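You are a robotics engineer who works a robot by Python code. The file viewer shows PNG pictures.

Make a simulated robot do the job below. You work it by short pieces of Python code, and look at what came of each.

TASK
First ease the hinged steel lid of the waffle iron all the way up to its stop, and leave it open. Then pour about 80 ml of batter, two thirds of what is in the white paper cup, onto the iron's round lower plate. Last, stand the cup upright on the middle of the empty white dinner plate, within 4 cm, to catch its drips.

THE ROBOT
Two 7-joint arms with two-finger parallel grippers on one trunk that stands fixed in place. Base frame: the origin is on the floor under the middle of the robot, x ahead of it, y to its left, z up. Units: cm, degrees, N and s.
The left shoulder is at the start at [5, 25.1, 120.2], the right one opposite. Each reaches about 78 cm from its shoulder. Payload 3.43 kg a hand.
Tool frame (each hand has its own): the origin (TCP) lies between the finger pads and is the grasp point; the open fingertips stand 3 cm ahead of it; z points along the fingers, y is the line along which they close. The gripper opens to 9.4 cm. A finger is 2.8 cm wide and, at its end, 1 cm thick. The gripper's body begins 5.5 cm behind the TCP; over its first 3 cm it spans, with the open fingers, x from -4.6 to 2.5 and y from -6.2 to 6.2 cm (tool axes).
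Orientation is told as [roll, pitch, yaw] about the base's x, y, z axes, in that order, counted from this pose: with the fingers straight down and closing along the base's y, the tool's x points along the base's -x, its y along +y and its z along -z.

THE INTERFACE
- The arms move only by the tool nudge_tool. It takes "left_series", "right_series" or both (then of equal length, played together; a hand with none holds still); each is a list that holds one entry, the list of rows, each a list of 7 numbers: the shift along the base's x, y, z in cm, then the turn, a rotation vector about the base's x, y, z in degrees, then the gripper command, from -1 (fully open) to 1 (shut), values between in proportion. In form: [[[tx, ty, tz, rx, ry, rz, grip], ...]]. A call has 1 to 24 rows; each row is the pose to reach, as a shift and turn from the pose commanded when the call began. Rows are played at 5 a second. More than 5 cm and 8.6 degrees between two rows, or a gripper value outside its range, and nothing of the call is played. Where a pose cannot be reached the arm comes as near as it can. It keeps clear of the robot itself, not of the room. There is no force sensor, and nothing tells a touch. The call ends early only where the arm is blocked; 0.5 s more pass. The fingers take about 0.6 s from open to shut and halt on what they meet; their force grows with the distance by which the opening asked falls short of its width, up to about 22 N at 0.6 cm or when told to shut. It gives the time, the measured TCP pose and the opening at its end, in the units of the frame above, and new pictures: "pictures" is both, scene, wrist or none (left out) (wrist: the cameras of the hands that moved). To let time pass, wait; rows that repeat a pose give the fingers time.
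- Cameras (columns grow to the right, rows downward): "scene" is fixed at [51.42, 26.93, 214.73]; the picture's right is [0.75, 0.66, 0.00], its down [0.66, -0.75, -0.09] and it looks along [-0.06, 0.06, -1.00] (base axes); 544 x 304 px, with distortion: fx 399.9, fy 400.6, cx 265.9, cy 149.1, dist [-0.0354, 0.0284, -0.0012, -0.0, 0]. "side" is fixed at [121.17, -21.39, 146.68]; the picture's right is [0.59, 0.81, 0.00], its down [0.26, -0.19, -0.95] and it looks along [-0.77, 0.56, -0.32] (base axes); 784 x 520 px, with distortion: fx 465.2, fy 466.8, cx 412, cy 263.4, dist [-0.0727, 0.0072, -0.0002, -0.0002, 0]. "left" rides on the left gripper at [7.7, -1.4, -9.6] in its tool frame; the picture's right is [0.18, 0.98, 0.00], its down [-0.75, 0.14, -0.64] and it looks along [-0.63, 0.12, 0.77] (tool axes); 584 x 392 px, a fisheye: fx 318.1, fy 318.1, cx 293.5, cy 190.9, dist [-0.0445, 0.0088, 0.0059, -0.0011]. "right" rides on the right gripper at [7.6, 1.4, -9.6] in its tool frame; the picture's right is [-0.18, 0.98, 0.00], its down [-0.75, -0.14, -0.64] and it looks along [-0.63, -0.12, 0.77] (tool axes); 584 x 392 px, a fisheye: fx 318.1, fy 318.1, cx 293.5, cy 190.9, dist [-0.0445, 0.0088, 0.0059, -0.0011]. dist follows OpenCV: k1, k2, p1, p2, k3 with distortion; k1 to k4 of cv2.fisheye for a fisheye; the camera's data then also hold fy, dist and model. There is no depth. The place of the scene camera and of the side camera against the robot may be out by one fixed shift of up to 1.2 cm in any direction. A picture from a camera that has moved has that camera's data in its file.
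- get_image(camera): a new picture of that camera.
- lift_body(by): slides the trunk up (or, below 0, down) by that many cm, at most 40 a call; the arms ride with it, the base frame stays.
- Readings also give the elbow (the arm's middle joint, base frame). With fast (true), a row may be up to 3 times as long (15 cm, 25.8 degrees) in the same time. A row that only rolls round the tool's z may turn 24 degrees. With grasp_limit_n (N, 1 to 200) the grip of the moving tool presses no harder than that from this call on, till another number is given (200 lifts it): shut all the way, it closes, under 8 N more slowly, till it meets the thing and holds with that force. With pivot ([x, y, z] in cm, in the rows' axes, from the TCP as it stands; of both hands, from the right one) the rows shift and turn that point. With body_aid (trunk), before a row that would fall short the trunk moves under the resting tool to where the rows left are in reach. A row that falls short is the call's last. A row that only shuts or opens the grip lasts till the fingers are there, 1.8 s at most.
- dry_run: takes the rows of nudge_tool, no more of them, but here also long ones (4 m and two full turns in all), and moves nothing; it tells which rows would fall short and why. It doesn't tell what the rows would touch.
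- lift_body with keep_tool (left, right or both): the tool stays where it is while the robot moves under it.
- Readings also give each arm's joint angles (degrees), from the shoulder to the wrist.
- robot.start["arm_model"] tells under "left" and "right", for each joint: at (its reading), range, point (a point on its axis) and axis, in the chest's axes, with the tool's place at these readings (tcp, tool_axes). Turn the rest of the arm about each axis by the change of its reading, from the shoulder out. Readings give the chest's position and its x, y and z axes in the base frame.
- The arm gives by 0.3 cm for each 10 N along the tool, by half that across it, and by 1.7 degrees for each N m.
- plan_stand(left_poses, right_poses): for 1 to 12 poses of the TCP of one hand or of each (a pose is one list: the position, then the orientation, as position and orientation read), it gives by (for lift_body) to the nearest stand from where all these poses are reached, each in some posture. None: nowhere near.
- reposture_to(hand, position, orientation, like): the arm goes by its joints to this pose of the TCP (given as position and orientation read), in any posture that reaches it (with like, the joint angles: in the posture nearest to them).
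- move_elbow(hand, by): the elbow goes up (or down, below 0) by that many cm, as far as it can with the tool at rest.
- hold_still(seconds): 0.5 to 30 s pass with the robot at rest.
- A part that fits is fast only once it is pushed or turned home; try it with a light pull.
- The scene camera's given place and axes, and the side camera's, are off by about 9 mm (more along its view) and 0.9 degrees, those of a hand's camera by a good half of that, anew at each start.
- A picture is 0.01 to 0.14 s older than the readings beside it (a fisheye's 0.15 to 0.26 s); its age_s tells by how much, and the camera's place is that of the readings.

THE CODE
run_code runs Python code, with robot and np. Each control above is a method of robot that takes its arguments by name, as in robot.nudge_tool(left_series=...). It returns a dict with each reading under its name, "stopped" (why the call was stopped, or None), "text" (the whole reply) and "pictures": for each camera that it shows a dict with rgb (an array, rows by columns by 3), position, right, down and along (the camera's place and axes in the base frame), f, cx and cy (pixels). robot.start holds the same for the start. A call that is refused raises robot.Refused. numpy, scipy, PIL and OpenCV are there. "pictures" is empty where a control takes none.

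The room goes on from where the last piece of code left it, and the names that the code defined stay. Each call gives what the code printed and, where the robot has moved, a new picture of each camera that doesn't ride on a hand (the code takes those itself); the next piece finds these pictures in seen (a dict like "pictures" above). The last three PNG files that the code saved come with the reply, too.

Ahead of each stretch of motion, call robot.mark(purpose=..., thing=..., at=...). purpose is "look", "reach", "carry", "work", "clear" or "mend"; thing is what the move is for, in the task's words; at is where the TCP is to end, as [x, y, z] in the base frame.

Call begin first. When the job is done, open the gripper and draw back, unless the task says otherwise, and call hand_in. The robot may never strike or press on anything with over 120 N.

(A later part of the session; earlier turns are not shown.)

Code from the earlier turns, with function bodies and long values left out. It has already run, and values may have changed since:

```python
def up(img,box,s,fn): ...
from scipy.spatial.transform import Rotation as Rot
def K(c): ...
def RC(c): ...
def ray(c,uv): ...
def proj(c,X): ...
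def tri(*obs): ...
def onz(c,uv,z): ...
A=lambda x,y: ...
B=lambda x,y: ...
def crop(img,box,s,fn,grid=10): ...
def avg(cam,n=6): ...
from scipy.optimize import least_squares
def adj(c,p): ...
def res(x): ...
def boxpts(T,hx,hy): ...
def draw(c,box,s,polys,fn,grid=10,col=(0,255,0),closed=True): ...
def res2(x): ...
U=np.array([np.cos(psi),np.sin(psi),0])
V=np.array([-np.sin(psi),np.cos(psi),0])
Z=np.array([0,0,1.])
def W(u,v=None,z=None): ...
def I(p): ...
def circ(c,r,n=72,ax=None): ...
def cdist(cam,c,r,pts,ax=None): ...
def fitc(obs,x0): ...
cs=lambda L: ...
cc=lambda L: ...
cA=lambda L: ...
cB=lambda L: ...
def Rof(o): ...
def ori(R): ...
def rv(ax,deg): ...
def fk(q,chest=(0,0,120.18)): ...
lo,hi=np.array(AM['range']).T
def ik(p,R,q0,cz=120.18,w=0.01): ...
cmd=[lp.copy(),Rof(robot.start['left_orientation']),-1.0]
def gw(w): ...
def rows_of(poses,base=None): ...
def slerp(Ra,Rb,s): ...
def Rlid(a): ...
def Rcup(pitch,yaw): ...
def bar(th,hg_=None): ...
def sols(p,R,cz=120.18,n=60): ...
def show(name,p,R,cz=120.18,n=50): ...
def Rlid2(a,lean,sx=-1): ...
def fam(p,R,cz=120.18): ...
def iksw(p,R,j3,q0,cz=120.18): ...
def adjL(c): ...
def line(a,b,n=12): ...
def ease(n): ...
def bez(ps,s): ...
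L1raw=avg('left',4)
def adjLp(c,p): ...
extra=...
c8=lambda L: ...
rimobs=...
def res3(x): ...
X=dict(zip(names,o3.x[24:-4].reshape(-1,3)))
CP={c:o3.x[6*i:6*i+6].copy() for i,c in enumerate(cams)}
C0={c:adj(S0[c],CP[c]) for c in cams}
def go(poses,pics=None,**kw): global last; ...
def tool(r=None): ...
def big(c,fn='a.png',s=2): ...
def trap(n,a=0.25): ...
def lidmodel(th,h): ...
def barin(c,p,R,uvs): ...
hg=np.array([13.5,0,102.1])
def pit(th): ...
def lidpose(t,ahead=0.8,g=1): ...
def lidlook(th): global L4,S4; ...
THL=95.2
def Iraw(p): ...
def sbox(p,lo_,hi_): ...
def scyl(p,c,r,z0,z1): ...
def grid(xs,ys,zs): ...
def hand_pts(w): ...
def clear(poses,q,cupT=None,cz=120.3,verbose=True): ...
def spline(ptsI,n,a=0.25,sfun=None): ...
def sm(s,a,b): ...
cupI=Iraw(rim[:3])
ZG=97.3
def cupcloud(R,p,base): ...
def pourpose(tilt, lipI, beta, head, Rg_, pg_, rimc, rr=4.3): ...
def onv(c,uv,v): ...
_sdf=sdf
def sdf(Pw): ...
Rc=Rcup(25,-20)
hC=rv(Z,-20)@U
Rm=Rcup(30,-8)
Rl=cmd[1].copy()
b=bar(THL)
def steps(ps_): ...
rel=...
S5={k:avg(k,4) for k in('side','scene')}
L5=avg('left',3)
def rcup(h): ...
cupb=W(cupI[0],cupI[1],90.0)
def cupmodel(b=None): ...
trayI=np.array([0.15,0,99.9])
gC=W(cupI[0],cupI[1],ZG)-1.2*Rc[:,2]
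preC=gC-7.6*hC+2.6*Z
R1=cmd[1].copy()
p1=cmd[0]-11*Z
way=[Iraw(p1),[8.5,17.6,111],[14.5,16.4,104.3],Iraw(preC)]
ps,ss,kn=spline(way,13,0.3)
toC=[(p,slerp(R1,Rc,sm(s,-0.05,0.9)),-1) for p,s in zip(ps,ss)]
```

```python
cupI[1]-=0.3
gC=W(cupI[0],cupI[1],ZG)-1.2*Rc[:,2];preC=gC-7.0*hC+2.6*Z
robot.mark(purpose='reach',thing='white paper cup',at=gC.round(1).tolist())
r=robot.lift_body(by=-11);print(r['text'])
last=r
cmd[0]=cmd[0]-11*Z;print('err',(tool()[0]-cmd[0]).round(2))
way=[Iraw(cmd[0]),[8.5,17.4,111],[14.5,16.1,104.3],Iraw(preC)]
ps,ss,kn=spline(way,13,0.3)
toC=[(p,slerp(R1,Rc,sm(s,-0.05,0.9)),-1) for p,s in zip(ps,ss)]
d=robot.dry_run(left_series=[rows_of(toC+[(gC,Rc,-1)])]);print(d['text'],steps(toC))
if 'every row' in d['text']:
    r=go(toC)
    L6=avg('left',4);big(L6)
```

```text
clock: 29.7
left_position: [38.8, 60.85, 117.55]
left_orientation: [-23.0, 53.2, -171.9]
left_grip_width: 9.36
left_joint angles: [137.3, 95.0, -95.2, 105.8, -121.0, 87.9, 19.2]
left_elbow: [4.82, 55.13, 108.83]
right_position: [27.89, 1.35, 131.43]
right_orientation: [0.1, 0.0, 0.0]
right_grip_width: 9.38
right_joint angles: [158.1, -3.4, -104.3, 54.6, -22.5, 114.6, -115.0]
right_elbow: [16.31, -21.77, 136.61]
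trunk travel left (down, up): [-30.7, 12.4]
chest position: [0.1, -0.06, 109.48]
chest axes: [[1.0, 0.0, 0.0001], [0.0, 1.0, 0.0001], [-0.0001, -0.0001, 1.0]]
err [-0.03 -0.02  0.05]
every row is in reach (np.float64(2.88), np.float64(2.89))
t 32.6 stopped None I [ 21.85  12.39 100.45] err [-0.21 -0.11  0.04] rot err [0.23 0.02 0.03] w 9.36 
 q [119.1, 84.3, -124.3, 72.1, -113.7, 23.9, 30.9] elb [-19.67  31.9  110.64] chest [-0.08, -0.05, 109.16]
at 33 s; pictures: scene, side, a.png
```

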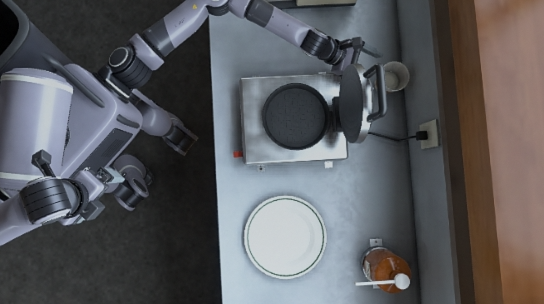

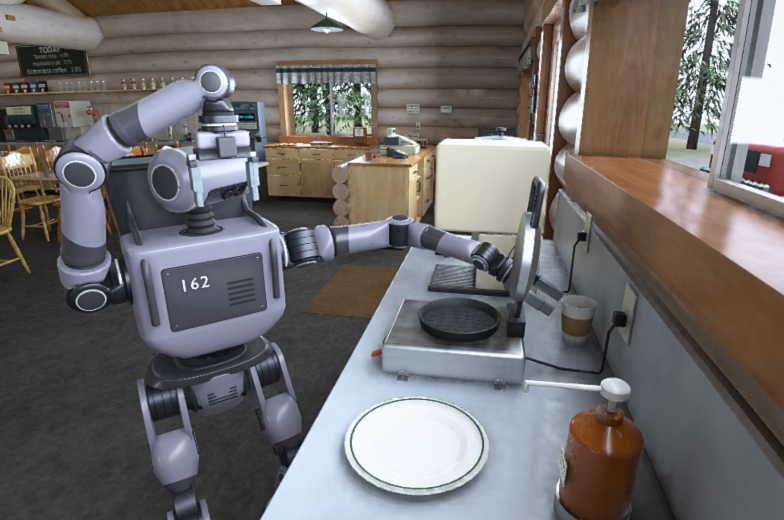

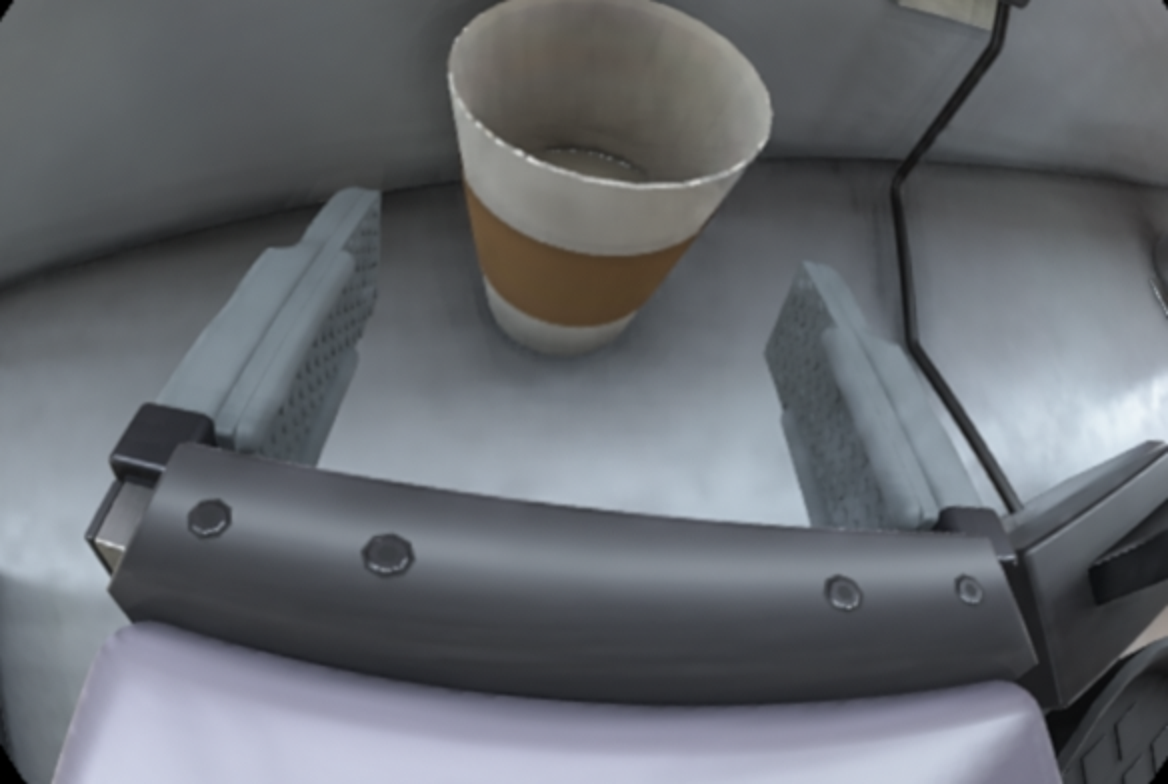

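```python
p6,R6=tool()
def gam(c,g=0.75):
    d=dict(c);d['rgb']=(255*(c['rgb']/255.)**g*1.15).clip(0,255).astype(np.uint8);return d
crop(gam(L6)['rgb'],(210,0,400,190),6,'a.png')
fing=[np.array([[1.3,s*4.68,3],[-1.3,s*4.68,3],[-1.3,s*4.68,-3],[1.3,s*4.68,-3]])@R6.T+p6 for s in(-1,1)]
cupb=W(cupI[0],cupI[1],90.0)
draw(adjL(L6),(100,0,500,280),3,cupmodel()+fing,'b.png');
```

```text
at 33 s; pictures: a.png, b.png
```

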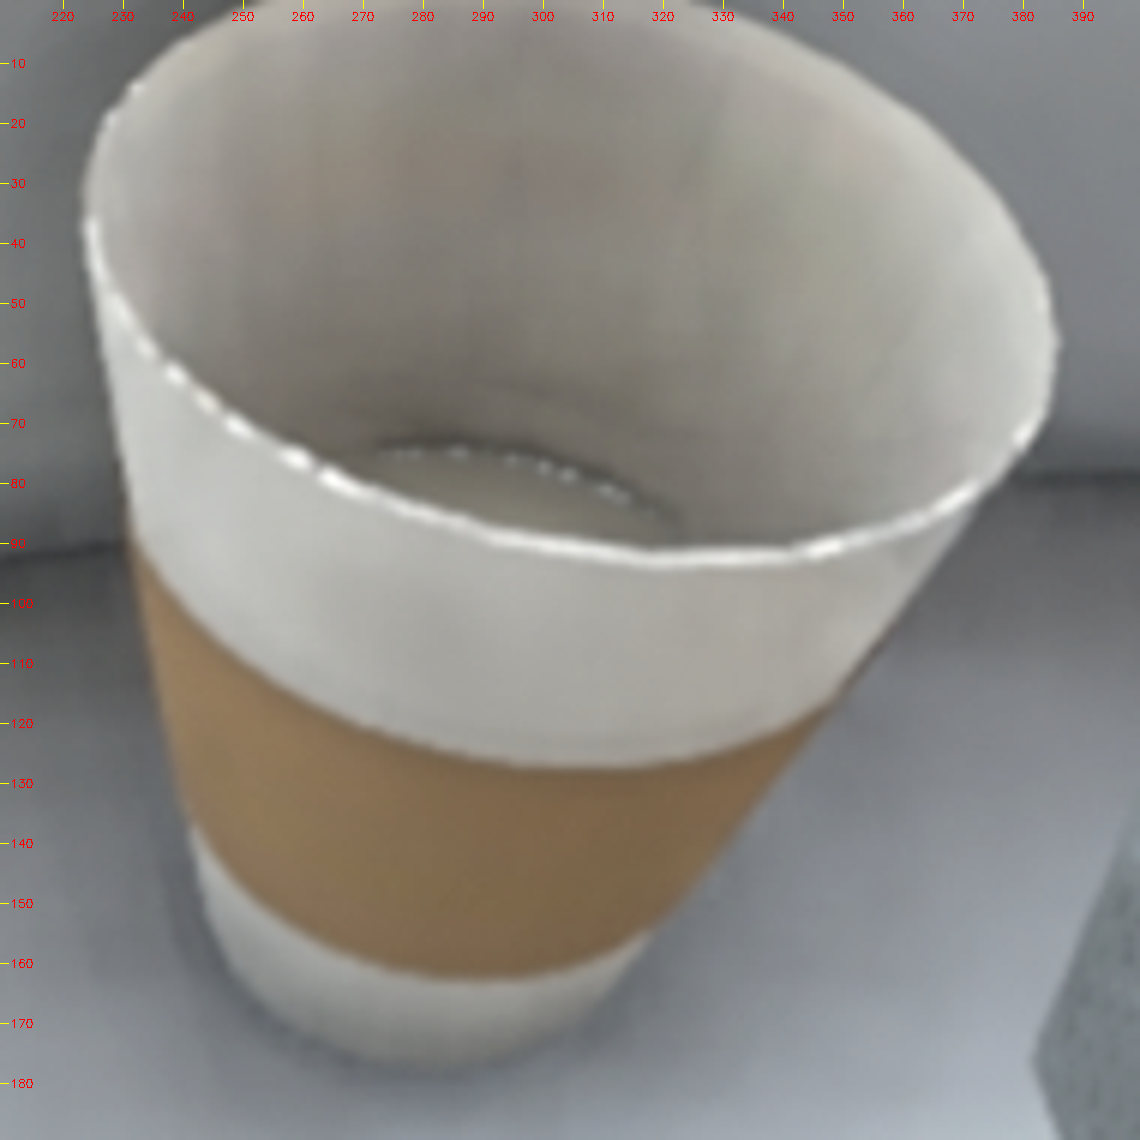

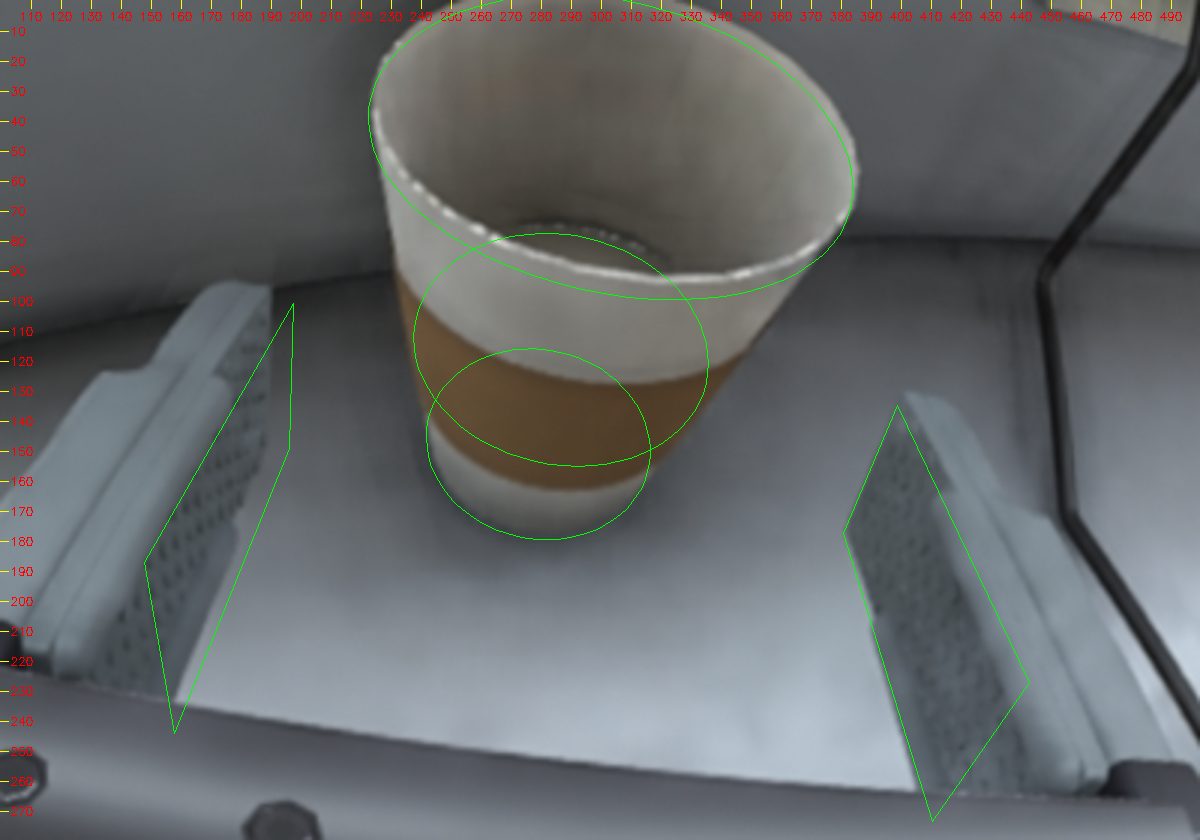

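```python
c6=lambda L:[(210+x/6-.5,y/6-.5) for x,y in L]
c5=lambda L:[(270+x/11-.5,45+y/11-.5) for x,y in L]
rimo=[(L6,c6([(255,2),(135,86),(83,200),(700,2),(850,72),(990,182),(1060,340),(1035,432),(660,570),(500,544),(330,488),(820,560),(175,384)])),
 (L5,c5([(152,400),(205,265),(330,175),(480,146),(660,200),(793,375),(740,535),(600,620),(460,640),(300,608)])),
 (L1raw,rimobs[2][2])]
sl_top=[(L6,c6([(170,598),(260,672),(420,744),(590,768),(720,752),(800,724)])),(L5,c5([(300,698),(470,741),(620,712)])),(L1raw,c8([(590,260),(625,340),(640,440),(634,505)]))]
sl_bot=[(L6,c6([(215,862),(290,930),(400,972),(490,982),(590,964)])),(L5,c5([(370,843),(490,870),(600,843)]))]
bot=[(L6,c6([(235,975),(300,1035),(430,1068),(520,1053),(580,1020)]))]
liq=[(L6,c6([(380,449),(460,447),(545,462),(620,490),(675,521)])),(L5,c5([(450,453),(540,461),(620,486)]))]
sil=[(L6,c6([(105,370),(132,550),(190,820),(940,565),(838,700),(655,930)]))]
tipsobs=[([1.3,-1,3],(190,96)),([1.3,1,3],(402,131)),([-1.3,1,3],(382.3,176))]
def res4(x):
    pl_=x[:6];c_=x[6:8];zt,rt,rb,z1,z2,zl,hw,zb=x[8:16];r=[]
    rad=lambda z: rb+(rt-rb)*(z-zb)/(zt-zb)
    for obs,z,dr,sg in((rimo,zt,0,1),(sl_top,z1,0.02,1),(sl_bot,z2,0.02,1),(bot,zb,0,1.5),(liq,zl,-0.1,1.5)):
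        for c,pts_ in obs: r+=list(np.array(cdist(adjLp(c,pl_),np.r_[c_,z],rad(z)+dr,np.array(pts_)))/sg)
    for c,pts_ in sil:
        cc_=adjLp(c,pl_)
        for uv in pts_:
            o_,d=ray(cc_,uv);Pq=o_+np.outer(np.linspace(8,30,600),d);r.append((np.linalg.norm(Pq[:,:2]-c_,axis=1)-rad(Pq[:,2])).min()/0.05)
    for cam,c,pts_ in rimobs[:2]: r+=list(np.array(cdist(C0[cam],np.r_[c_,zt],rt,np.array(pts_)))/1.0)
    c=adjLp(L6,pl_)
    for t,uv in tipsobs: r+=list((proj(c,p6+R6@(np.array(t)*[1,hw,1]))[0]-uv)/2)
    for c,k,p in extra: r+=list((proj(adjLp(c,pl_),X[k])[0]-p)/2.0)
    r+=list(pl_[:3]/0.3)+list(pl_[3:]/0.35)+[(zb-90)/0.15]
    return np.array(r)
x0=np.r_[CP['left'],cupb[:2],100.85,4.37,3.0,97.7,93,94.4,4.85,90]
o4=least_squares(res4,x0,loss='soft_l1',diff_step=None,x_scale=1,max_nfev=30)
x=o4.x;print(x[:6].round(2),I(np.r_[x[6:8],0]),x[8:].round(2),np.abs(o4.fun).max(),np.sqrt((o4.fun**2).mean()))
zt,rt,rb,z1,z2,zl,hw,zb=x[8:16]
print('rel tool',(R6.T@(np.r_[x[6:8],97.3]-p6)).round(2))
H=zt-zb;rad=lambda z: rb+(rt-rb)*(z-zb)/H
for wall,floor in((0.05,0.1),(0.1,0.2),(0.1,0.5),(0.2,0.3)):
    a,b_=rad(zb+floor)-wall,rad(zl)-wall;print(wall,floor,np.pi*(zl-zb-floor)*(a*a+a*b_+b_*b_)/3)
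draw(gam(adjLp(L6,x[:6])),(200,0,410,190),5,[circ(np.r_[x[6:8],z],rad(z)) for z in(zt,z1,z2,zb)]+[circ(np.r_[x[6:8],zl],rad(zl)-.1)],'a.png');
```

```text
[ 0.54  0.2  -0.06 -0.12  0.   -0.34] [29.53  9.71  0.  ] [101.1    4.35   2.9   98.02  93.05  94.67   4.88  90.04] 1.7953348125110244 0.5309161375309965
rel tool [ 0.6  -0.09  8.7 ]
0.05 0.1 142.34845854756324
0.1 0.2 135.39371735379572
0.1 0.5 127.76444809257612
0.2 0.3 124.5197669122964
at 33 s; pictures: a.png
```

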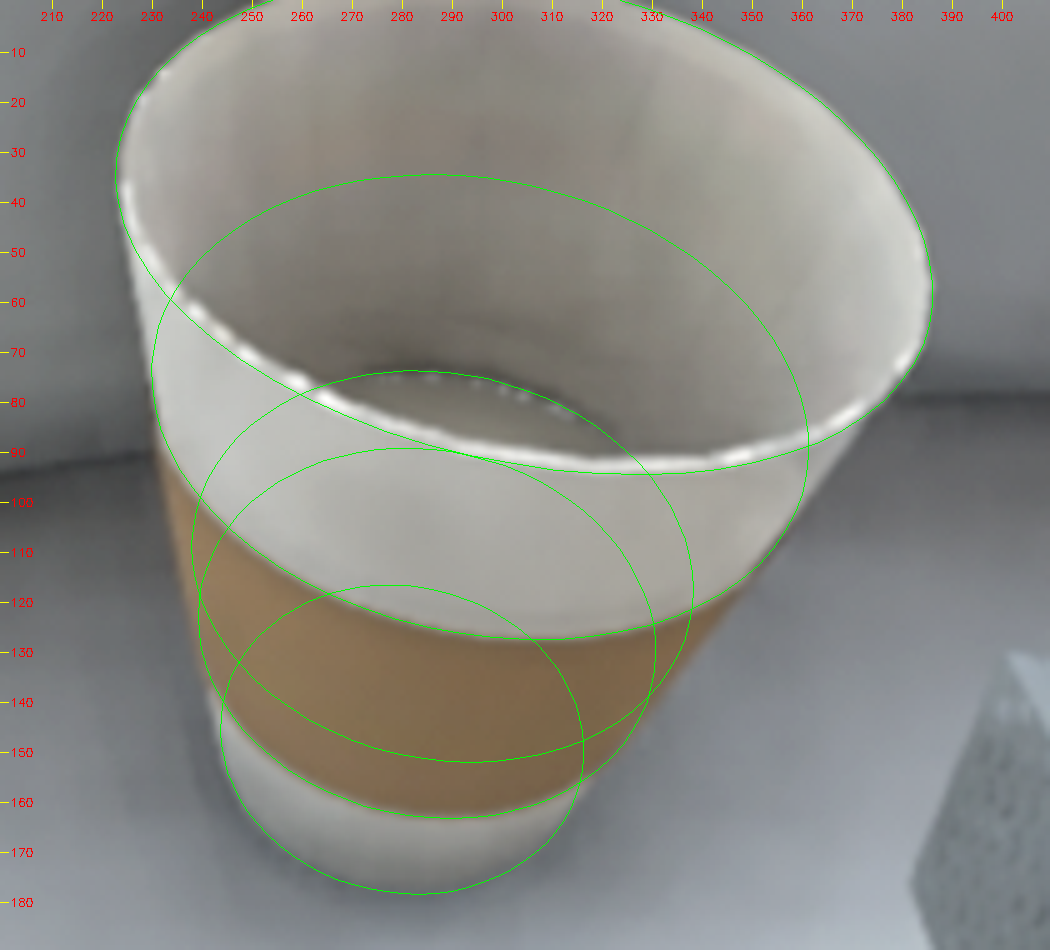

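```python
CP['left']=x[:6].copy()
cupxy=x[6:8].copy();cupI=Iraw(np.r_[cupxy,zt]);rimc=np.r_[cupxy,zt]
gC=np.r_[cupxy,ZG]-1.05*Rc[:,2]
p0=cmd[0].copy()
app=[(p0+(gC-p0)*s,Rc,-1) for s in trap(7,0.4)]
clear(app[-3:],np.array(last['left_joint angles']),cz=109.2)
r=go(app+[(gC,Rc,1)],grasp_limit_n=8)
L7=avg('left',4);big(L7)
p7,R7=tool()
cm=lambda b,Rr=np.eye(3):[circ(b+Rr@Z*(z-zb),rad(z),ax=(Rr@U,Rr@V)) for z in(zt,z1)]+[circ(b+Rr@Z*(zl-zb),rad(zl)-.1,ax=(Rr@U,Rr@V))]
draw(gam(adjL(L7)),(100,0,500,290),3,cm(np.r_[cupxy,zb]),'b.png');
```

```text
[27.6 10.4 98.2] [  99.   70. -114.   48.  -85.   16.    8.] e0.1 elb [-16.  25. 110.] {'base': 1.8, 'lid': 2.9, 'wall': 3.3}
[28.5 10.1 97.8] [  95.   67. -109.   42.  -76.   17.   -2.] e0.0 elb [-15.  24. 110.] {'base': 2.0, 'lid': 3.2, 'wall': 2.4}
[28.6 10.  97.7] [  94.   66. -108.   41.  -74.   17.   -4.] e0.0 elb [-15.  23. 109.] {'base': 2.0, 'lid': 3.3, 'wall': 2.3}
t 36.3 stopped None I [28.58  9.84 97.83] err [-0.05 -0.2   0.09] rot err [-0.01  0.11 -0.01] w 7.76 
 q [95.6, 66.0, -111.4, 40.9, -71.6, 16.3, -4.9] elb [-15.17  23.04 109.92] chest [0.03, 0.03, 109.2]
at 36 s; pictures: scene, side, a.png, b.png
```

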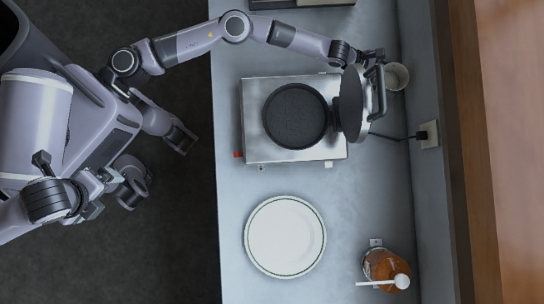

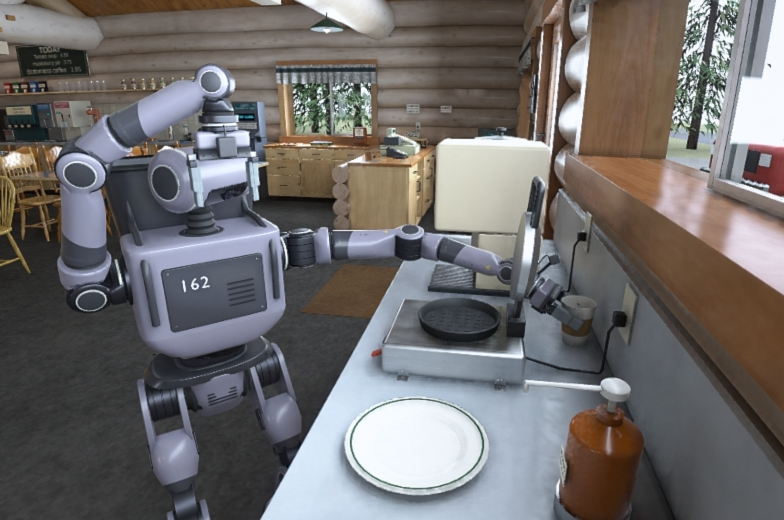

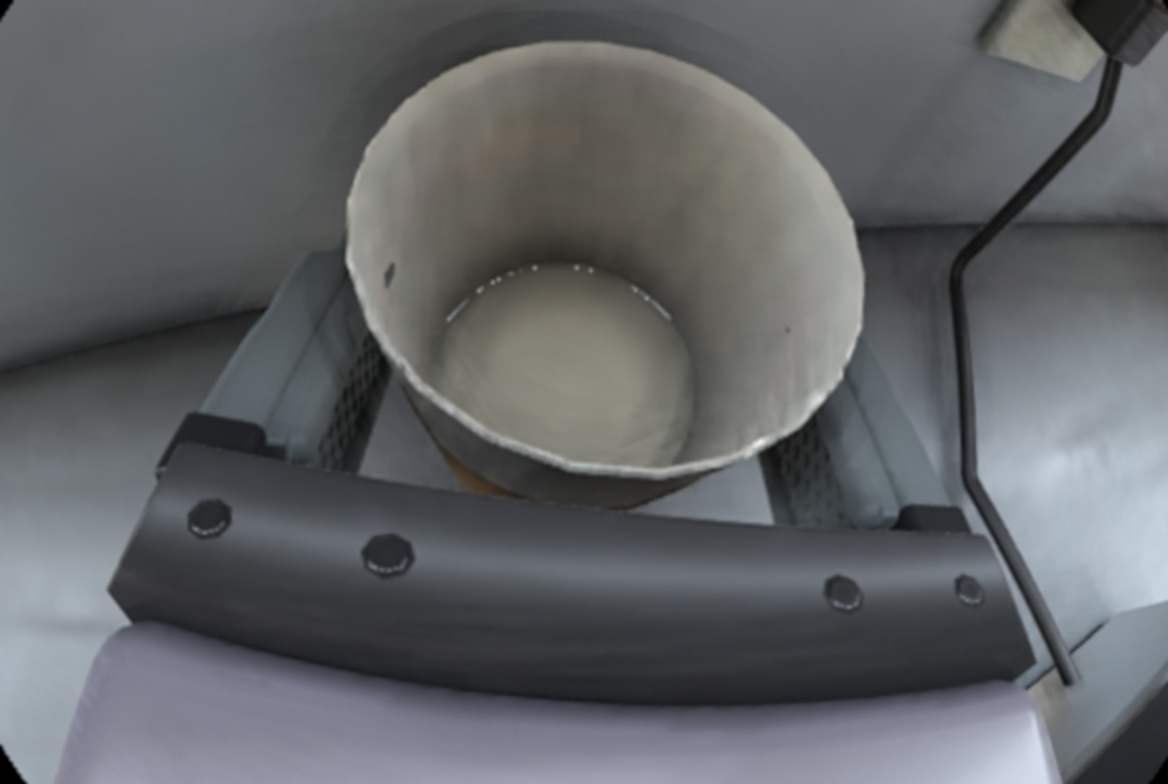

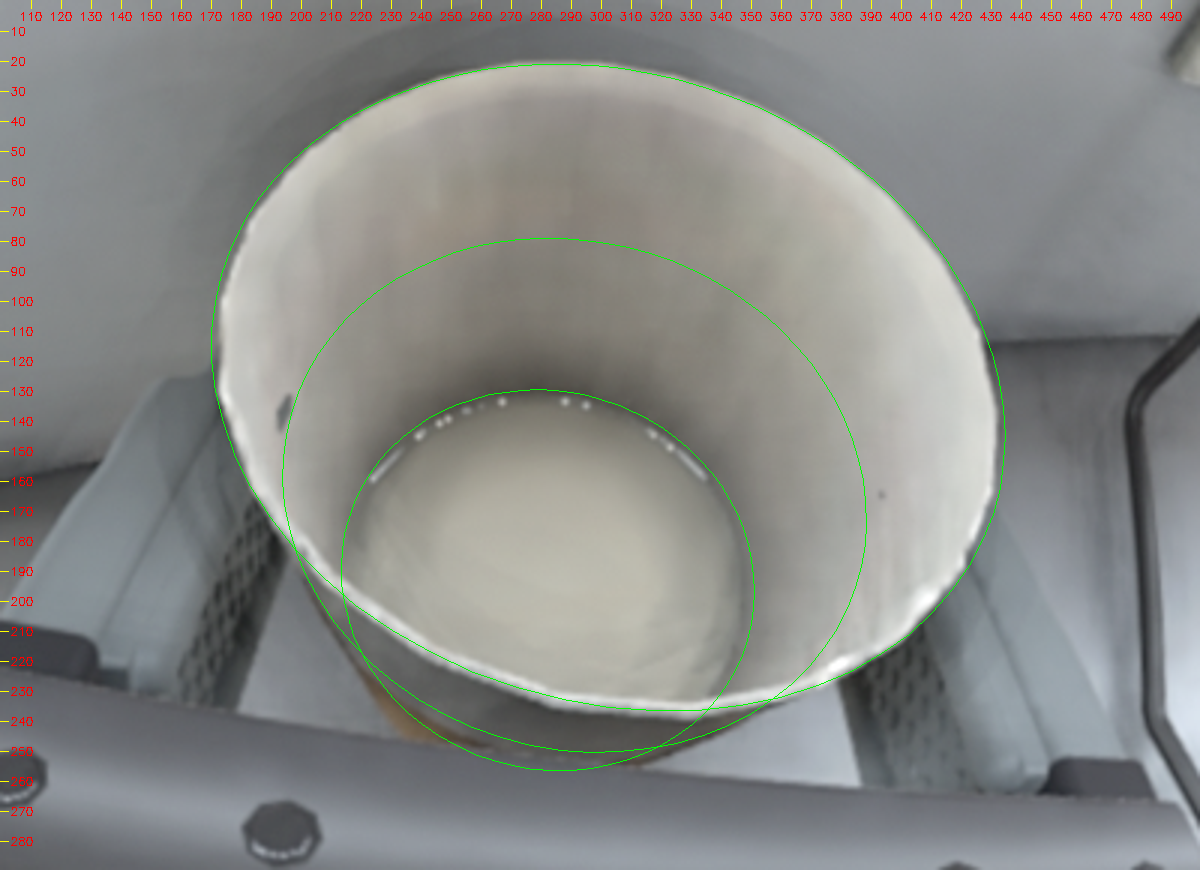

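```python
crop(gam(L7)['rgb'],(200,110,380,250),6.5,'a.png')
def vol_tilt(th,r0,r1,Hh):
    # volume kept in a cone (inner radii r0,r1, depth Hh) tilted by th
    z=np.linspace(0,Hh,800);r=r0+(r1-r0)*z/Hh;t=np.radians(th)
    xx=r1-(Hh-z)*np.cos(t)/np.sin(t);c=np.clip(xx/r,-1,1)
    return np.trapezoid(r*r*(np.arccos(c)-c*np.sqrt(1-c*c)),z)
for r0,r1,Hh in((2.87,4.25,10.5),(2.8,4.2,10.75),(2.75,4.15,10.6),(2.9,4.3,10.3)):
    print(r0,r1,Hh,[(t,round(vol_tilt(t,r0,r1,Hh))) for t in(55,58,60,62,66,70,72,73,74,75,76,78)])
cT=cupcloud(R7,p7,np.r_[cupxy,zb])
q7=np.array(last['left_joint angles'])
def evalpath(poses,q,cz=109.2):
    mm=99;mq=99;me=0;kk=None
    for p,R,g in poses:
        q,e=ik(p,R,q,cz);pt=fk(q,(0,0,cz))[2];Pw=np.vstack([hand_pts(7.8),cT])@R.T+p
        d=sdf(Pw);arm=np.vstack([line(p-11*R[:,2],pt[5],4),line(pt[5],pt[3],10),line(pt[3],pt[1],6)]);d2=sdf(arm)
        m={k:min(d[k].min(),d2[k].min()-4.8) for k in d};k=min(m,key=m.get)
        if m[k]<mm: mm=m[k];kk=k
        mq=min(mq,(q-lo).min(),(hi-q).min());me=max(me,e)
    return q.round(0),I(pt[3]).round(0),'margin',round(mq),'err',round(me,1),kk,round(mm,1)
qout=np.array([128,103,-105,100,-120,58,22.])
for sgn in(-1,1):
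  for h in(-30,-50,-70,-90):
    for ph in(0,15):
        be=h+sgn*(90-ph);d_=rv(Z,be)@U;l=-1.0*np.array([d_@U,d_@V])
        ps_=[(*pourpose(t,[l[0],l[1],np.interp(t,[0,40,60,76],[113.5,110,107,105])],be,h,R7,p7,rimc),1) for t in(0,15,30,45,60,68,76)]
        print(sgn,h,ph,*evalpath(ps_,qout))
```

```text
2.87 4.25 10.5 [(55, 158), (58, 134), (60, 119), (62, 104), (66, 75), (70, 50), (72, 38), (73, 33), (74, 28), (75, 23), (76, 19), (78, 11)]
2.8 4.2 10.75 [(55, 162), (58, 139), (60, 124), (62, 108), (66, 79), (70, 52), (72, 41), (73, 35), (74, 30), (75, 25), (76, 20), (78, 12)]
2.75 4.15 10.6 [(55, 155), (58, 133), (60, 118), (62, 103), (66, 75), (70, 50), (72, 38), (73, 33), (74, 28), (75, 23), (76, 19), (78, 11)]
2.9 4.3 10.3 [(55, 152), (58, 129), (60, 113), (62, 99), (66, 71), (70, 47), (72, 36), (73, 31), (74, 26), (75, 21), (76, 17), (78, 10)]
-1 -30 0 [  95.   93.  -89.  131. -164.   78.    5.] [-22.  35. 109.] margin 0 err 1.4 tray 1.9
-1 -30 15 [ 121.   84. -110.  128. -152.   98.    3.] [-20.  32. 111.] margin 12 err 0.0 tray 1.9
-1 -50 0 [ 125.  105. -118.  126. -164.   46.   -8.] [-26.  38. 105.] margin 0 err 0.0 lid 0.1
-1 -50 15 [ 122.   96. -108.  128. -148.   72.  -15.] [-23.  36. 108.] margin 16 err 0.0 tray 1.9
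-1 -70 0 [ 132.  107. -121.  114. -123.   21.  -51.] [-26.  38. 104.] margin 26 err 0.1 lid -1.8
-1 -70 15 [ 131.  103. -114.  120. -130.   49.  -42.] [-25.  37. 105.] margin 24 err 0.1 lid -0.5
-1 -90 0 [ 118.  100. -112.   99.  -34.   24. -137.] [-24.  37. 107.] margin 35 err 0.1 lid -1.8
-1 -90 15 [ 116.  100. -101.  107.  -89.   34.  -85.] [-25.  37. 107.] margin 37 err 0.1 lid -1.8
1 -30 0 [ 128.  103. -120.  128. -138.   24.  123.] [-25.  37. 105.] margin 15 err 0.0 tray 1.9
1 -30 15 [ 128.  102. -110.  120.  -84.   38.   79.] [-25.  37. 106.] margin 12 err 0.0 tray 1.9
1 -50 0 [ 136.  108. -123.  117.  -57.   28.   39.] [-26.  38. 103.] margin 17 err 0.0 tray 1.9
1 -50 15 [ 132.  101. -114.  107.  -48.   51.   39.] [-24.  37. 106.] margin 15 err 0.0 tray 1.9
1 -70 0 [ 137.  103. -125.  102.  -25.   51.    8.] [-25.  37. 105.] margin 22 err 0.0 tray 1.9
1 -70 15 [ 132.   94. -118.   90.  -28.   72.   15.] [-22.  35. 108.] margin 25 err 0.0 tray 1.9
1 -90 0 [ 133.   91. -129.   83.   -8.   77.   -8.] [-21.  34. 109.] margin 18 err 0.1 tray 1.9
1 -90 15 [ 130.   81. -127.   71.  -14.   95.   -3.] [-19.  31. 112.] margin 20 err 0.1 lid 1.7
at 36 s; pictures: a.png
```

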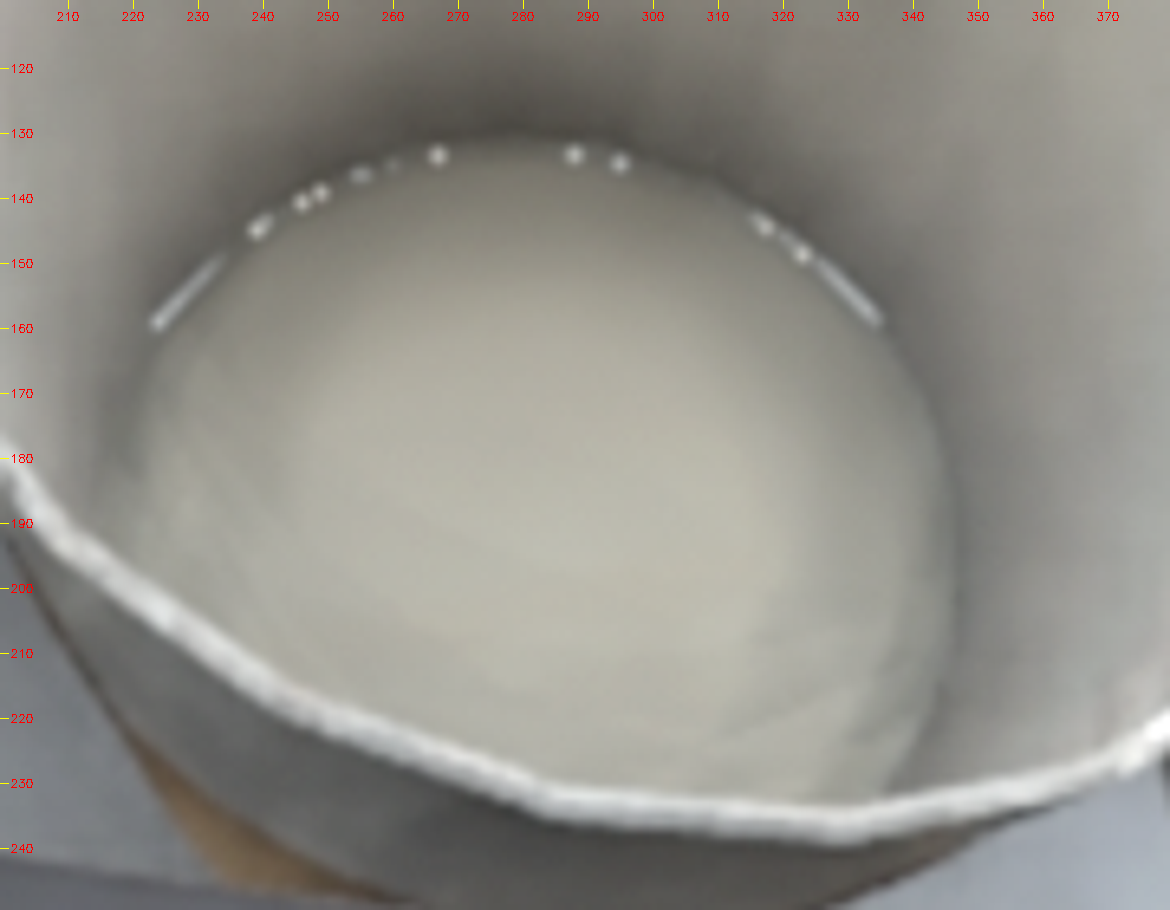

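```python
HEAD=-38;BETA=-113
def lipz(t): return np.interp(t,[0,30,50,60,72,80],[113.3,110.6,107.8,106.4,105.2,105])
def pp(t,g=1):
    dv=np.interp(t,[0,50],[4.5,0]);d_=rv(Z,BETA)@U;l=np.array([0.3,0.0])-(1.0+dv)*np.array([d_@U,d_@V])
    return (*pourpose(t,[l[0],l[1],lipz(t)],BETA,HEAD,Rc,gC,rimc),g)
pE,RE,_=pp(0);print(I(pE))
way=[Iraw(gC),Iraw(gC)+[-1.0,0.7,3.6],[23,14.8,105.3],[15.5,18.2,107.6],[7.5,16.5,109.2],Iraw(pE)]
ps,ss,kn=spline(way,24,0.25);print(kn.round(2))
carry=[(p,rv(Z,np.interp(s,[0,0.1,0.45,0.6,1],[0,0,4,3,-18]))@Rc,1) for p,s in zip(ps,ss)]
q=clear(carry+[pp(t) for t in(10,20,30,40,50,60,70,76)],q7,cT)
print(steps(carry))
print(robot.dry_run(left_series=[rows_of(carry[1::2]+[pp(t) for t in(10,20,30,40,50,60,70,78)])])['text'])
```

```text
[  3.38   9.61 109.94]
[0.   0.11 0.31 0.55 0.78 1.  ]
[28.6 10.  97.8] [ 66.  58. -81.  27. -53.  11. -35.] e0.2 elb [-15.  20. 114.] {'base': 2.1, 'lid': 3.7, 'wall': 2.0, 'top': -0.0}
[28.6 10.1 98.1] [ 66.  58. -79.  27. -53.  12. -37.] e0.0 elb [-15.  20. 114.] {'base': 2.3, 'lid': 3.7, 'wall': 2.1, 'top': 0.3}
[28.4 10.2 98.9] [ 68.  60. -83.  30. -55.  11. -32.] e0.0 elb [-15.  21. 114.] {'base': 2.8, 'lid': 3.3, 'wall': 2.3, 'top': 1.1}
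[ 28.1  10.4 100.1] [ 73.  63. -91.  35. -58.  10. -24.] e0.1 elb [-15.  22. 116.] {'base': 3.7, 'lid': 2.8, 'wall': 2.6, 'top': 2.3}
[ 27.5  10.8 101.6] [  80.   67. -102.   41.  -65.    8.  -12.] e0.1 elb [-16.  24. 117.] {'base': 4.2, 'lid': 2.0, 'wall': 3.1, 'top': 3.8}
[ 26.6  11.7 102.9] [  89.   71. -113.   48.  -79.    7.    6.] e0.2 elb [-16.  25. 119.] {'lid': 1.1, 'wall': 4.1}
[ 25.3  12.9 104. ] [  91.   76. -111.   56. -102.   10.   26.] e0.2 elb [-17.  28. 120.] {'lid': 1.4}
[ 23.8  14.1 104.9] [  92.   81. -108.   63. -117.   13.   37.] e0.1 elb [-18.  30. 120.] {'lid': 1.9, 'mach': 4.3}
[ 22.3  15.3 105.6] [  92.   86. -106.   69. -124.   16.   43.] e0.0 elb [-20.  32. 120.] {'lid': 2.6, 'mach': 3.1}
[ 20.6  16.4 106.2] [  93.   90. -105.   75. -129.   19.   46.] e0.0 elb [-21.  34. 120.] {'base': 4.7, 'lid': 3.1, 'mach': 2.4}
[ 18.9  17.2 106.8] [  94.   94. -104.   81. -132.   21.   49.] e0.0 elb [-23.  35. 120.] {'base': 4.1, 'lid': 3.7, 'mach': 2.0}
[ 17.1  17.9 107.2] [  95.   98. -103.   87. -134.   23.   49.] e0.0 elb [-24.  37. 120.] {'base': 3.8, 'lid': 4.1, 'mach': 1.8}
[ 15.1  18.2 107.7] [  95.  102. -103.   92. -135.   25.   49.] e0.0 elb [-26.  38. 119.] {'base': 3.8, 'lid': 4.3, 'mach': 2.0}
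[ 13.1  18.3 108.1] [  95.  106. -102.   98. -135.   27.   48.] e0.0 elb [-27.  39. 119.] {'base': 4.1, 'lid': 4.3, 'mach': 2.2}
[ 11.   18.1 108.5] [  94.  109. -100.  102. -132.   26.   44.] e0.0 elb [-29.  40. 119.] {'base': 4.3, 'lid': 4.1, 'mach': 2.7}
[  9.1  17.4 108.9] [  92.  112.  -98.  106. -128.   25.   40.] e0.0 elb [-30.  41. 120.] {'base': 4.3, 'lid': 3.8, 'mach': 3.1}
[  7.4  16.5 109.2] [  91.  114.  -96.  109. -126.   24.   37.] e0.0 elb [-31.  41. 120.] {'base': 4.4, 'lid': 3.5, 'mach': 3.7}
[  6.1  15.1 109.4] [  90.  115.  -95.  112. -124.   24.   35.] e0.0 elb [-31.  41. 120.] {'base': 4.6, 'tray': 4.0, 'lid': 3.1, 'mach': 4.4}
[  5.1  13.5 109.6] [  89.  114.  -95.  114. -122.   23.   34.] e0.0 elb [-31.  41. 120.] {'base': 4.7, 'tray': 2.6, 'lid': 2.7}
[  4.3  11.9 109.8] [  89.  114.  -94.  115. -121.   23.   33.] e0.0 elb [-31.  41. 120.] {'base': 4.9, 'tray': 2.1, 'lid': 2.8}
[  3.8  10.7 109.9] [  88.  113.  -94.  116. -121.   23.   32.] e0.0 elb [-31.  41. 120.] {'base': 5.0, 'tray': 2.2, 'lid': 3.2}
[  3.5  10.  109.9] [  88.  112.  -94.  117. -120.   23.   32.] e0.0 elb [-30.  41. 120.] {'tray': 2.2, 'lid': 3.3}
[  3.4   9.7 109.9] [  88.  112.  -93.  117. -120.   23.   32.] e0.0 elb [-30.  41. 120.] {'tray': 2.2, 'lid': 3.4}
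[  3.4   9.6 109.9] [  88.  112.  -93.  117. -120.   23.   32.] e0.0 elb [-30.  41. 120.] {'tray': 2.2, 'lid': 3.5}
[  3.2   9.2 109.9] [  89.  111.  -93.  119. -129.   31.   32.] e0.0 elb [-29.  41. 120.] {'base': 4.6, 'tray': 1.8, 'lid': 3.8}
[  3.    8.8 109.9] [  88.  108.  -92.  122. -136.   39.   32.] e0.0 elb [-29.  40. 120.] {'base': 4.4, 'tray': 1.6, 'lid': 3.6}
[  2.7   8.1 110. ] [  88.  106.  -91.  124. -143.   47.   30.] e0.0 elb [-27.  39. 121.] {'base': 4.6, 'tray': 1.8, 'lid': 3.7}
[  2.4   7.3 109.6] [  87.  102.  -91.  126. -149.   55.   28.] e0.0 elb [-26.  38. 121.] {'base': 4.5, 'tray': 1.8, 'lid': 4.2}
[  2.    6.3 109.1] [  85.   98.  -91.  127. -156.   63.   26.] e0.0 elb [-24.  37. 120.] {'base': 4.7, 'tray': 2.1, 'lid': 4.6}
[  1.9   6.  108.7] [  84.   95.  -92.  128. -161.   70.   22.] e0.0 elb [-23.  36. 120.] {'tray': 2.7, 'lid': 4.6}
[  1.7   5.6 108.5] [  81.   92.  -90.  128. -164.   77.   16.] e0.4 elb [-22.  34. 120.] {'tray': 2.6, 'lid': 4.7}
[  1.6   5.3 108.7] [  84.   89.  -93.  128. -164.   81.   11.] e1.0 elb [-21.  34. 120.] {'tray': 2.9, 'lid': 4.9}
(np.float64(2.12), np.float64(2.92))
every row is in reach
at 36 s; pictures: scene, side
```

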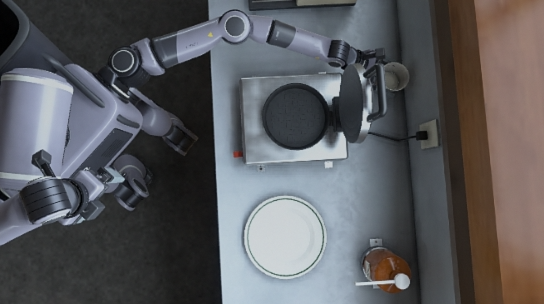

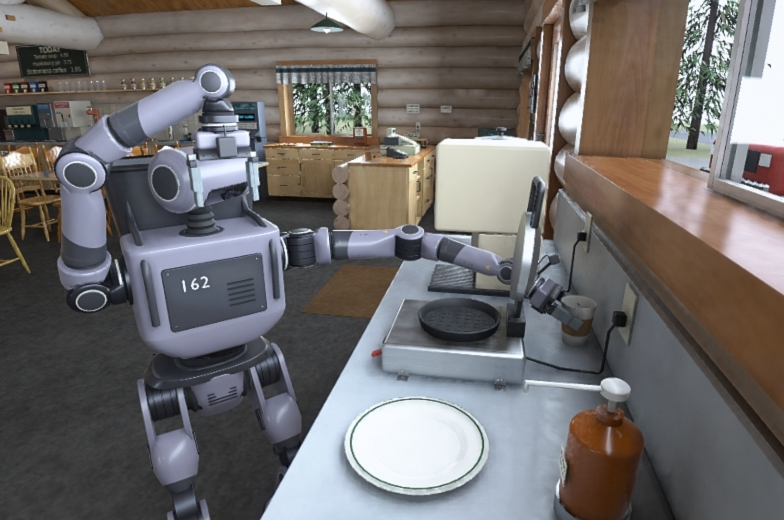

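```python
way=[Iraw(gC),Iraw(gC)+[-0.7,1.5,3.0],[23.5,15.6,104.5],[15.5,18.2,107.5],[7.5,16.3,109.6],Iraw(pE)+[0,0,0.4]]
ps,ss,kn=spline(way,24,0.25);print(kn.round(2))
carry=[(p,rv(Z,np.interp(s,[0,0.15,0.45,0.6,1],[0,-1,4,3,-18]))@Rc,1) for p,s in zip(ps,ss)]
def lipz(t): return np.interp(t,[0,30,50,60,72,80],[113.7,111.0,108.0,106.5,105.3,105.1])
q=clear(carry+[pp(t) for t in(10,20,30,40,50,60,70,76)],q7,cT,cz=109.2)
print(robot.dry_run(left_series=[rows_of(carry[1::2]+[pp(t) for t in(10,20,30,40,50,60,70,78)])])['text'])
```

```text
[0.   0.1  0.29 0.54 0.78 1.  ]
[28.6 10.1 97.8] [  95.   66. -111.   41.  -71.   16.   -5.] e0.0 elb [-15.  23. 110.] {'base': 2.1, 'lid': 3.8, 'wall': 2.0, 'top': -0.0}
[28.6 10.2 98.1] [  96.   66. -111.   41.  -72.   17.   -5.] e0.0 elb [-15.  23. 110.] {'base': 2.3, 'lid': 3.8, 'wall': 2.1, 'top': 0.3}
[28.5 10.5 98.8] [  97.   67. -111.   42.  -72.   18.   -5.] e0.0 elb [-15.  24. 110.] {'base': 2.9, 'lid': 3.7, 'wall': 2.2, 'top': 1.0}
[28.2 11.  99.9] [ 100.   69. -112.   43.  -74.   19.   -5.] e0.0 elb [-16.  24. 111.] {'base': 3.7, 'lid': 3.4, 'wall': 2.4, 'top': 2.1}
[ 27.7  11.9 101.2] [ 103.   71. -112.   46.  -76.   21.   -4.] e0.0 elb [-16.  26. 111.] {'base': 4.9, 'lid': 2.9, 'wall': 3.0, 'top': 3.4}
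[ 26.7  13.  102.4] [ 107.   74. -113.   51.  -82.   23.   -0.] e0.0 elb [-17.  27. 111.] {'lid': 2.6, 'wall': 3.9, 'top': 4.6}
[ 25.4  14.2 103.4] [ 111.   79. -113.   57.  -92.   25.    7.] e0.0 elb [-18.  29. 111.] {'lid': 3.0, 'mach': 4.6}
[ 23.9  15.3 104.3] [ 114.   83. -112.   64. -100.   29.   13.] e0.0 elb [-19.  31. 111.] {'lid': 3.3, 'mach': 3.3}
[ 22.3  16.3 105. ] [ 116.   87. -110.   70. -107.   32.   17.] e0.0 elb [-20.  33. 110.] {'lid': 3.7, 'mach': 2.6}
[ 20.6  17.1 105.8] [ 118.   91. -108.   76. -112.   36.   21.] e0.0 elb [-22.  34. 109.] {'base': 5.0, 'lid': 3.9, 'mach': 2.0}
[ 18.8  17.7 106.4] [ 119.   95. -106.   81. -116.   40.   24.] e0.0 elb [-23.  35. 108.] {'base': 4.2, 'lid': 4.2, 'mach': 1.9}
[ 17.  18. 107.] [ 120.   98. -104.   87. -118.   44.   24.] e0.0 elb [-24.  37. 108.] {'base': 3.8, 'lid': 4.4, 'mach': 1.9}
[ 15.   18.2 107.6] [ 121.  101. -102.   92. -119.   47.   24.] e0.0 elb [-25.  37. 107.] {'base': 3.8, 'lid': 4.3, 'mach': 2.0}
[ 13.   18.2 108.2] [ 122.  104. -100.   97. -119.   50.   24.] e0.0 elb [-26.  38. 106.] {'base': 4.1, 'lid': 4.1, 'mach': 2.5}
[ 11.   17.9 108.8] [ 122.  107.  -98.  101. -116.   52.   21.] e0.0 elb [-27.  39. 105.] {'base': 4.4, 'lid': 3.9, 'mach': 2.7}
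[  9.2  17.3 109.2] [ 123.  109.  -97.  104. -113.   53.   18.] e0.0 elb [-28.  39. 105.] {'base': 4.5, 'lid': 3.5, 'mach': 3.2}
[  7.5  16.3 109.6] [ 123.  110.  -96.  107. -111.   55.   17.] e0.0 elb [-28.  39. 104.] {'base': 4.7, 'lid': 3.3, 'mach': 3.8}
[  6.2  15.  109.9] [ 124.  111.  -95.  109. -109.   55.   15.] e0.0 elb [-28.  39. 104.] {'base': 5.0, 'tray': 4.2, 'lid': 2.9, 'mach': 4.4}
[  5.2  13.4 110.1] [ 124.  110.  -95.  111. -107.   55.   15.] e0.0 elb [-28.  39. 104.] {'tray': 2.9, 'lid': 2.6}
[  4.4  11.9 110.2] [ 124.  110.  -96.  113. -106.   55.   15.] e0.0 elb [-28.  39. 104.] {'tray': 2.5, 'lid': 2.7}
[  3.8  10.7 110.3] [ 124.  109.  -96.  113. -105.   55.   15.] e0.0 elb [-28.  39. 105.] {'tray': 2.6, 'lid': 3.2}
[  3.5  10.  110.3] [ 124.  109.  -96.  114. -105.   55.   15.] e0.0 elb [-28.  39. 105.] {'tray': 2.6, 'lid': 3.4}
[  3.4   9.7 110.3] [ 124.  108.  -96.  114. -104.   55.   15.] e0.0 elb [-28.  39. 105.] {'tray': 2.6, 'lid': 3.5}
[  3.4   9.6 110.3] [ 124.  108.  -96.  114. -104.   55.   15.] e0.0 elb [-27.  39. 105.] {'tray': 2.6, 'lid': 3.5}
[  3.2   9.2 110.3] [ 123.  106.  -95.  116. -110.   59.   13.] e0.0 elb [-27.  39. 106.] {'base': 5.0, 'tray': 2.2, 'lid': 3.7}
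[  3.    8.8 110.3] [ 121.  104.  -95.  118. -116.   63.   11.] e0.0 elb [-26.  38. 106.] {'base': 4.8, 'tray': 2.0, 'lid': 3.6}
[  2.7   8.1 110.4] [ 120.  101.  -94.  120. -122.   68.    9.] e0.0 elb [-25.  37. 107.] {'tray': 2.2, 'lid': 3.8}
[  2.4   7.3 109.8] [ 119.   99.  -95.  122. -129.   72.    7.] e0.0 elb [-24.  37. 108.] {'base': 4.8, 'tray': 2.1, 'lid': 4.2}
[  2.    6.3 109.3] [ 117.   96.  -96.  125. -136.   77.    6.] e0.0 elb [-23.  36. 109.] {'base': 4.9, 'tray': 2.2, 'lid': 4.6}
[  1.9   6.  108.8] [ 115.   93.  -98.  126. -142.   81.    2.] e0.0 elb [-22.  35. 109.] {'tray': 2.8, 'lid': 4.6}
[  1.7   5.6 108.6] [ 114.   91.  -99.  127. -148.   85.   -2.] e0.0 elb [-22.  34. 109.] {'tray': 2.7, 'lid': 4.7}
[  1.6   5.3 108.8] [ 113.   89. -100.  128. -152.   87.   -5.] e0.0 elb [-21.  34. 110.] {'tray': 3.0, 'lid': 4.9}
every row is in reach
at 36 s; pictures: scene, side
```

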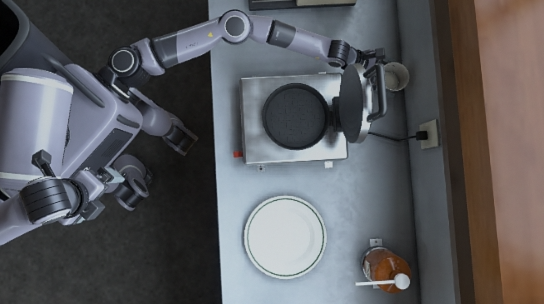

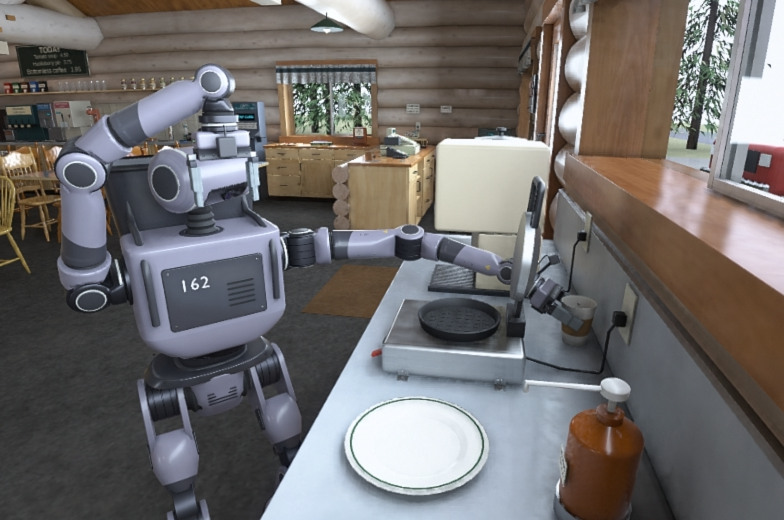

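```python
robot.mark(purpose='carry',thing='white paper cup',at=carry[-1][0].round(1).tolist())
r=go(carry)
L8=avg('left',4);p8,R8=tool()
def cup_now(p,R):
    Rr=R@R7.T;return p+Rr@(np.r_[cupxy,zb]-p7),Rr
draw(gam(adjL(L8)),(100,0,500,290),3,cm(*cup_now(p8,R8)),'a.png')
S8={k:avg(k,3) for k in('side','scene')}
b8,Rr=cup_now(p8,R8)
draw(adj(S8['side'],CP['side']),(400,200,540,345),7,cm(b8,Rr)[:1]+[circ(b8,rb,ax=(Rr@U,Rr@V))],'b.png');
```

```text
t 41.5 stopped None I [  3.39   9.57 110.31] err [ 0.01 -0.03 -0.03] rot err [ 0.03 -0.03  0.07] w 7.53 
 q [125.8, 108.5, -97.8, 114.2, -104.9, 55.2, 15.1] elb [-27.65  38.89 104.57] chest [0.04, 0.04, 109.22]
at 42 s; pictures: scene, side, a.png, b.png
```

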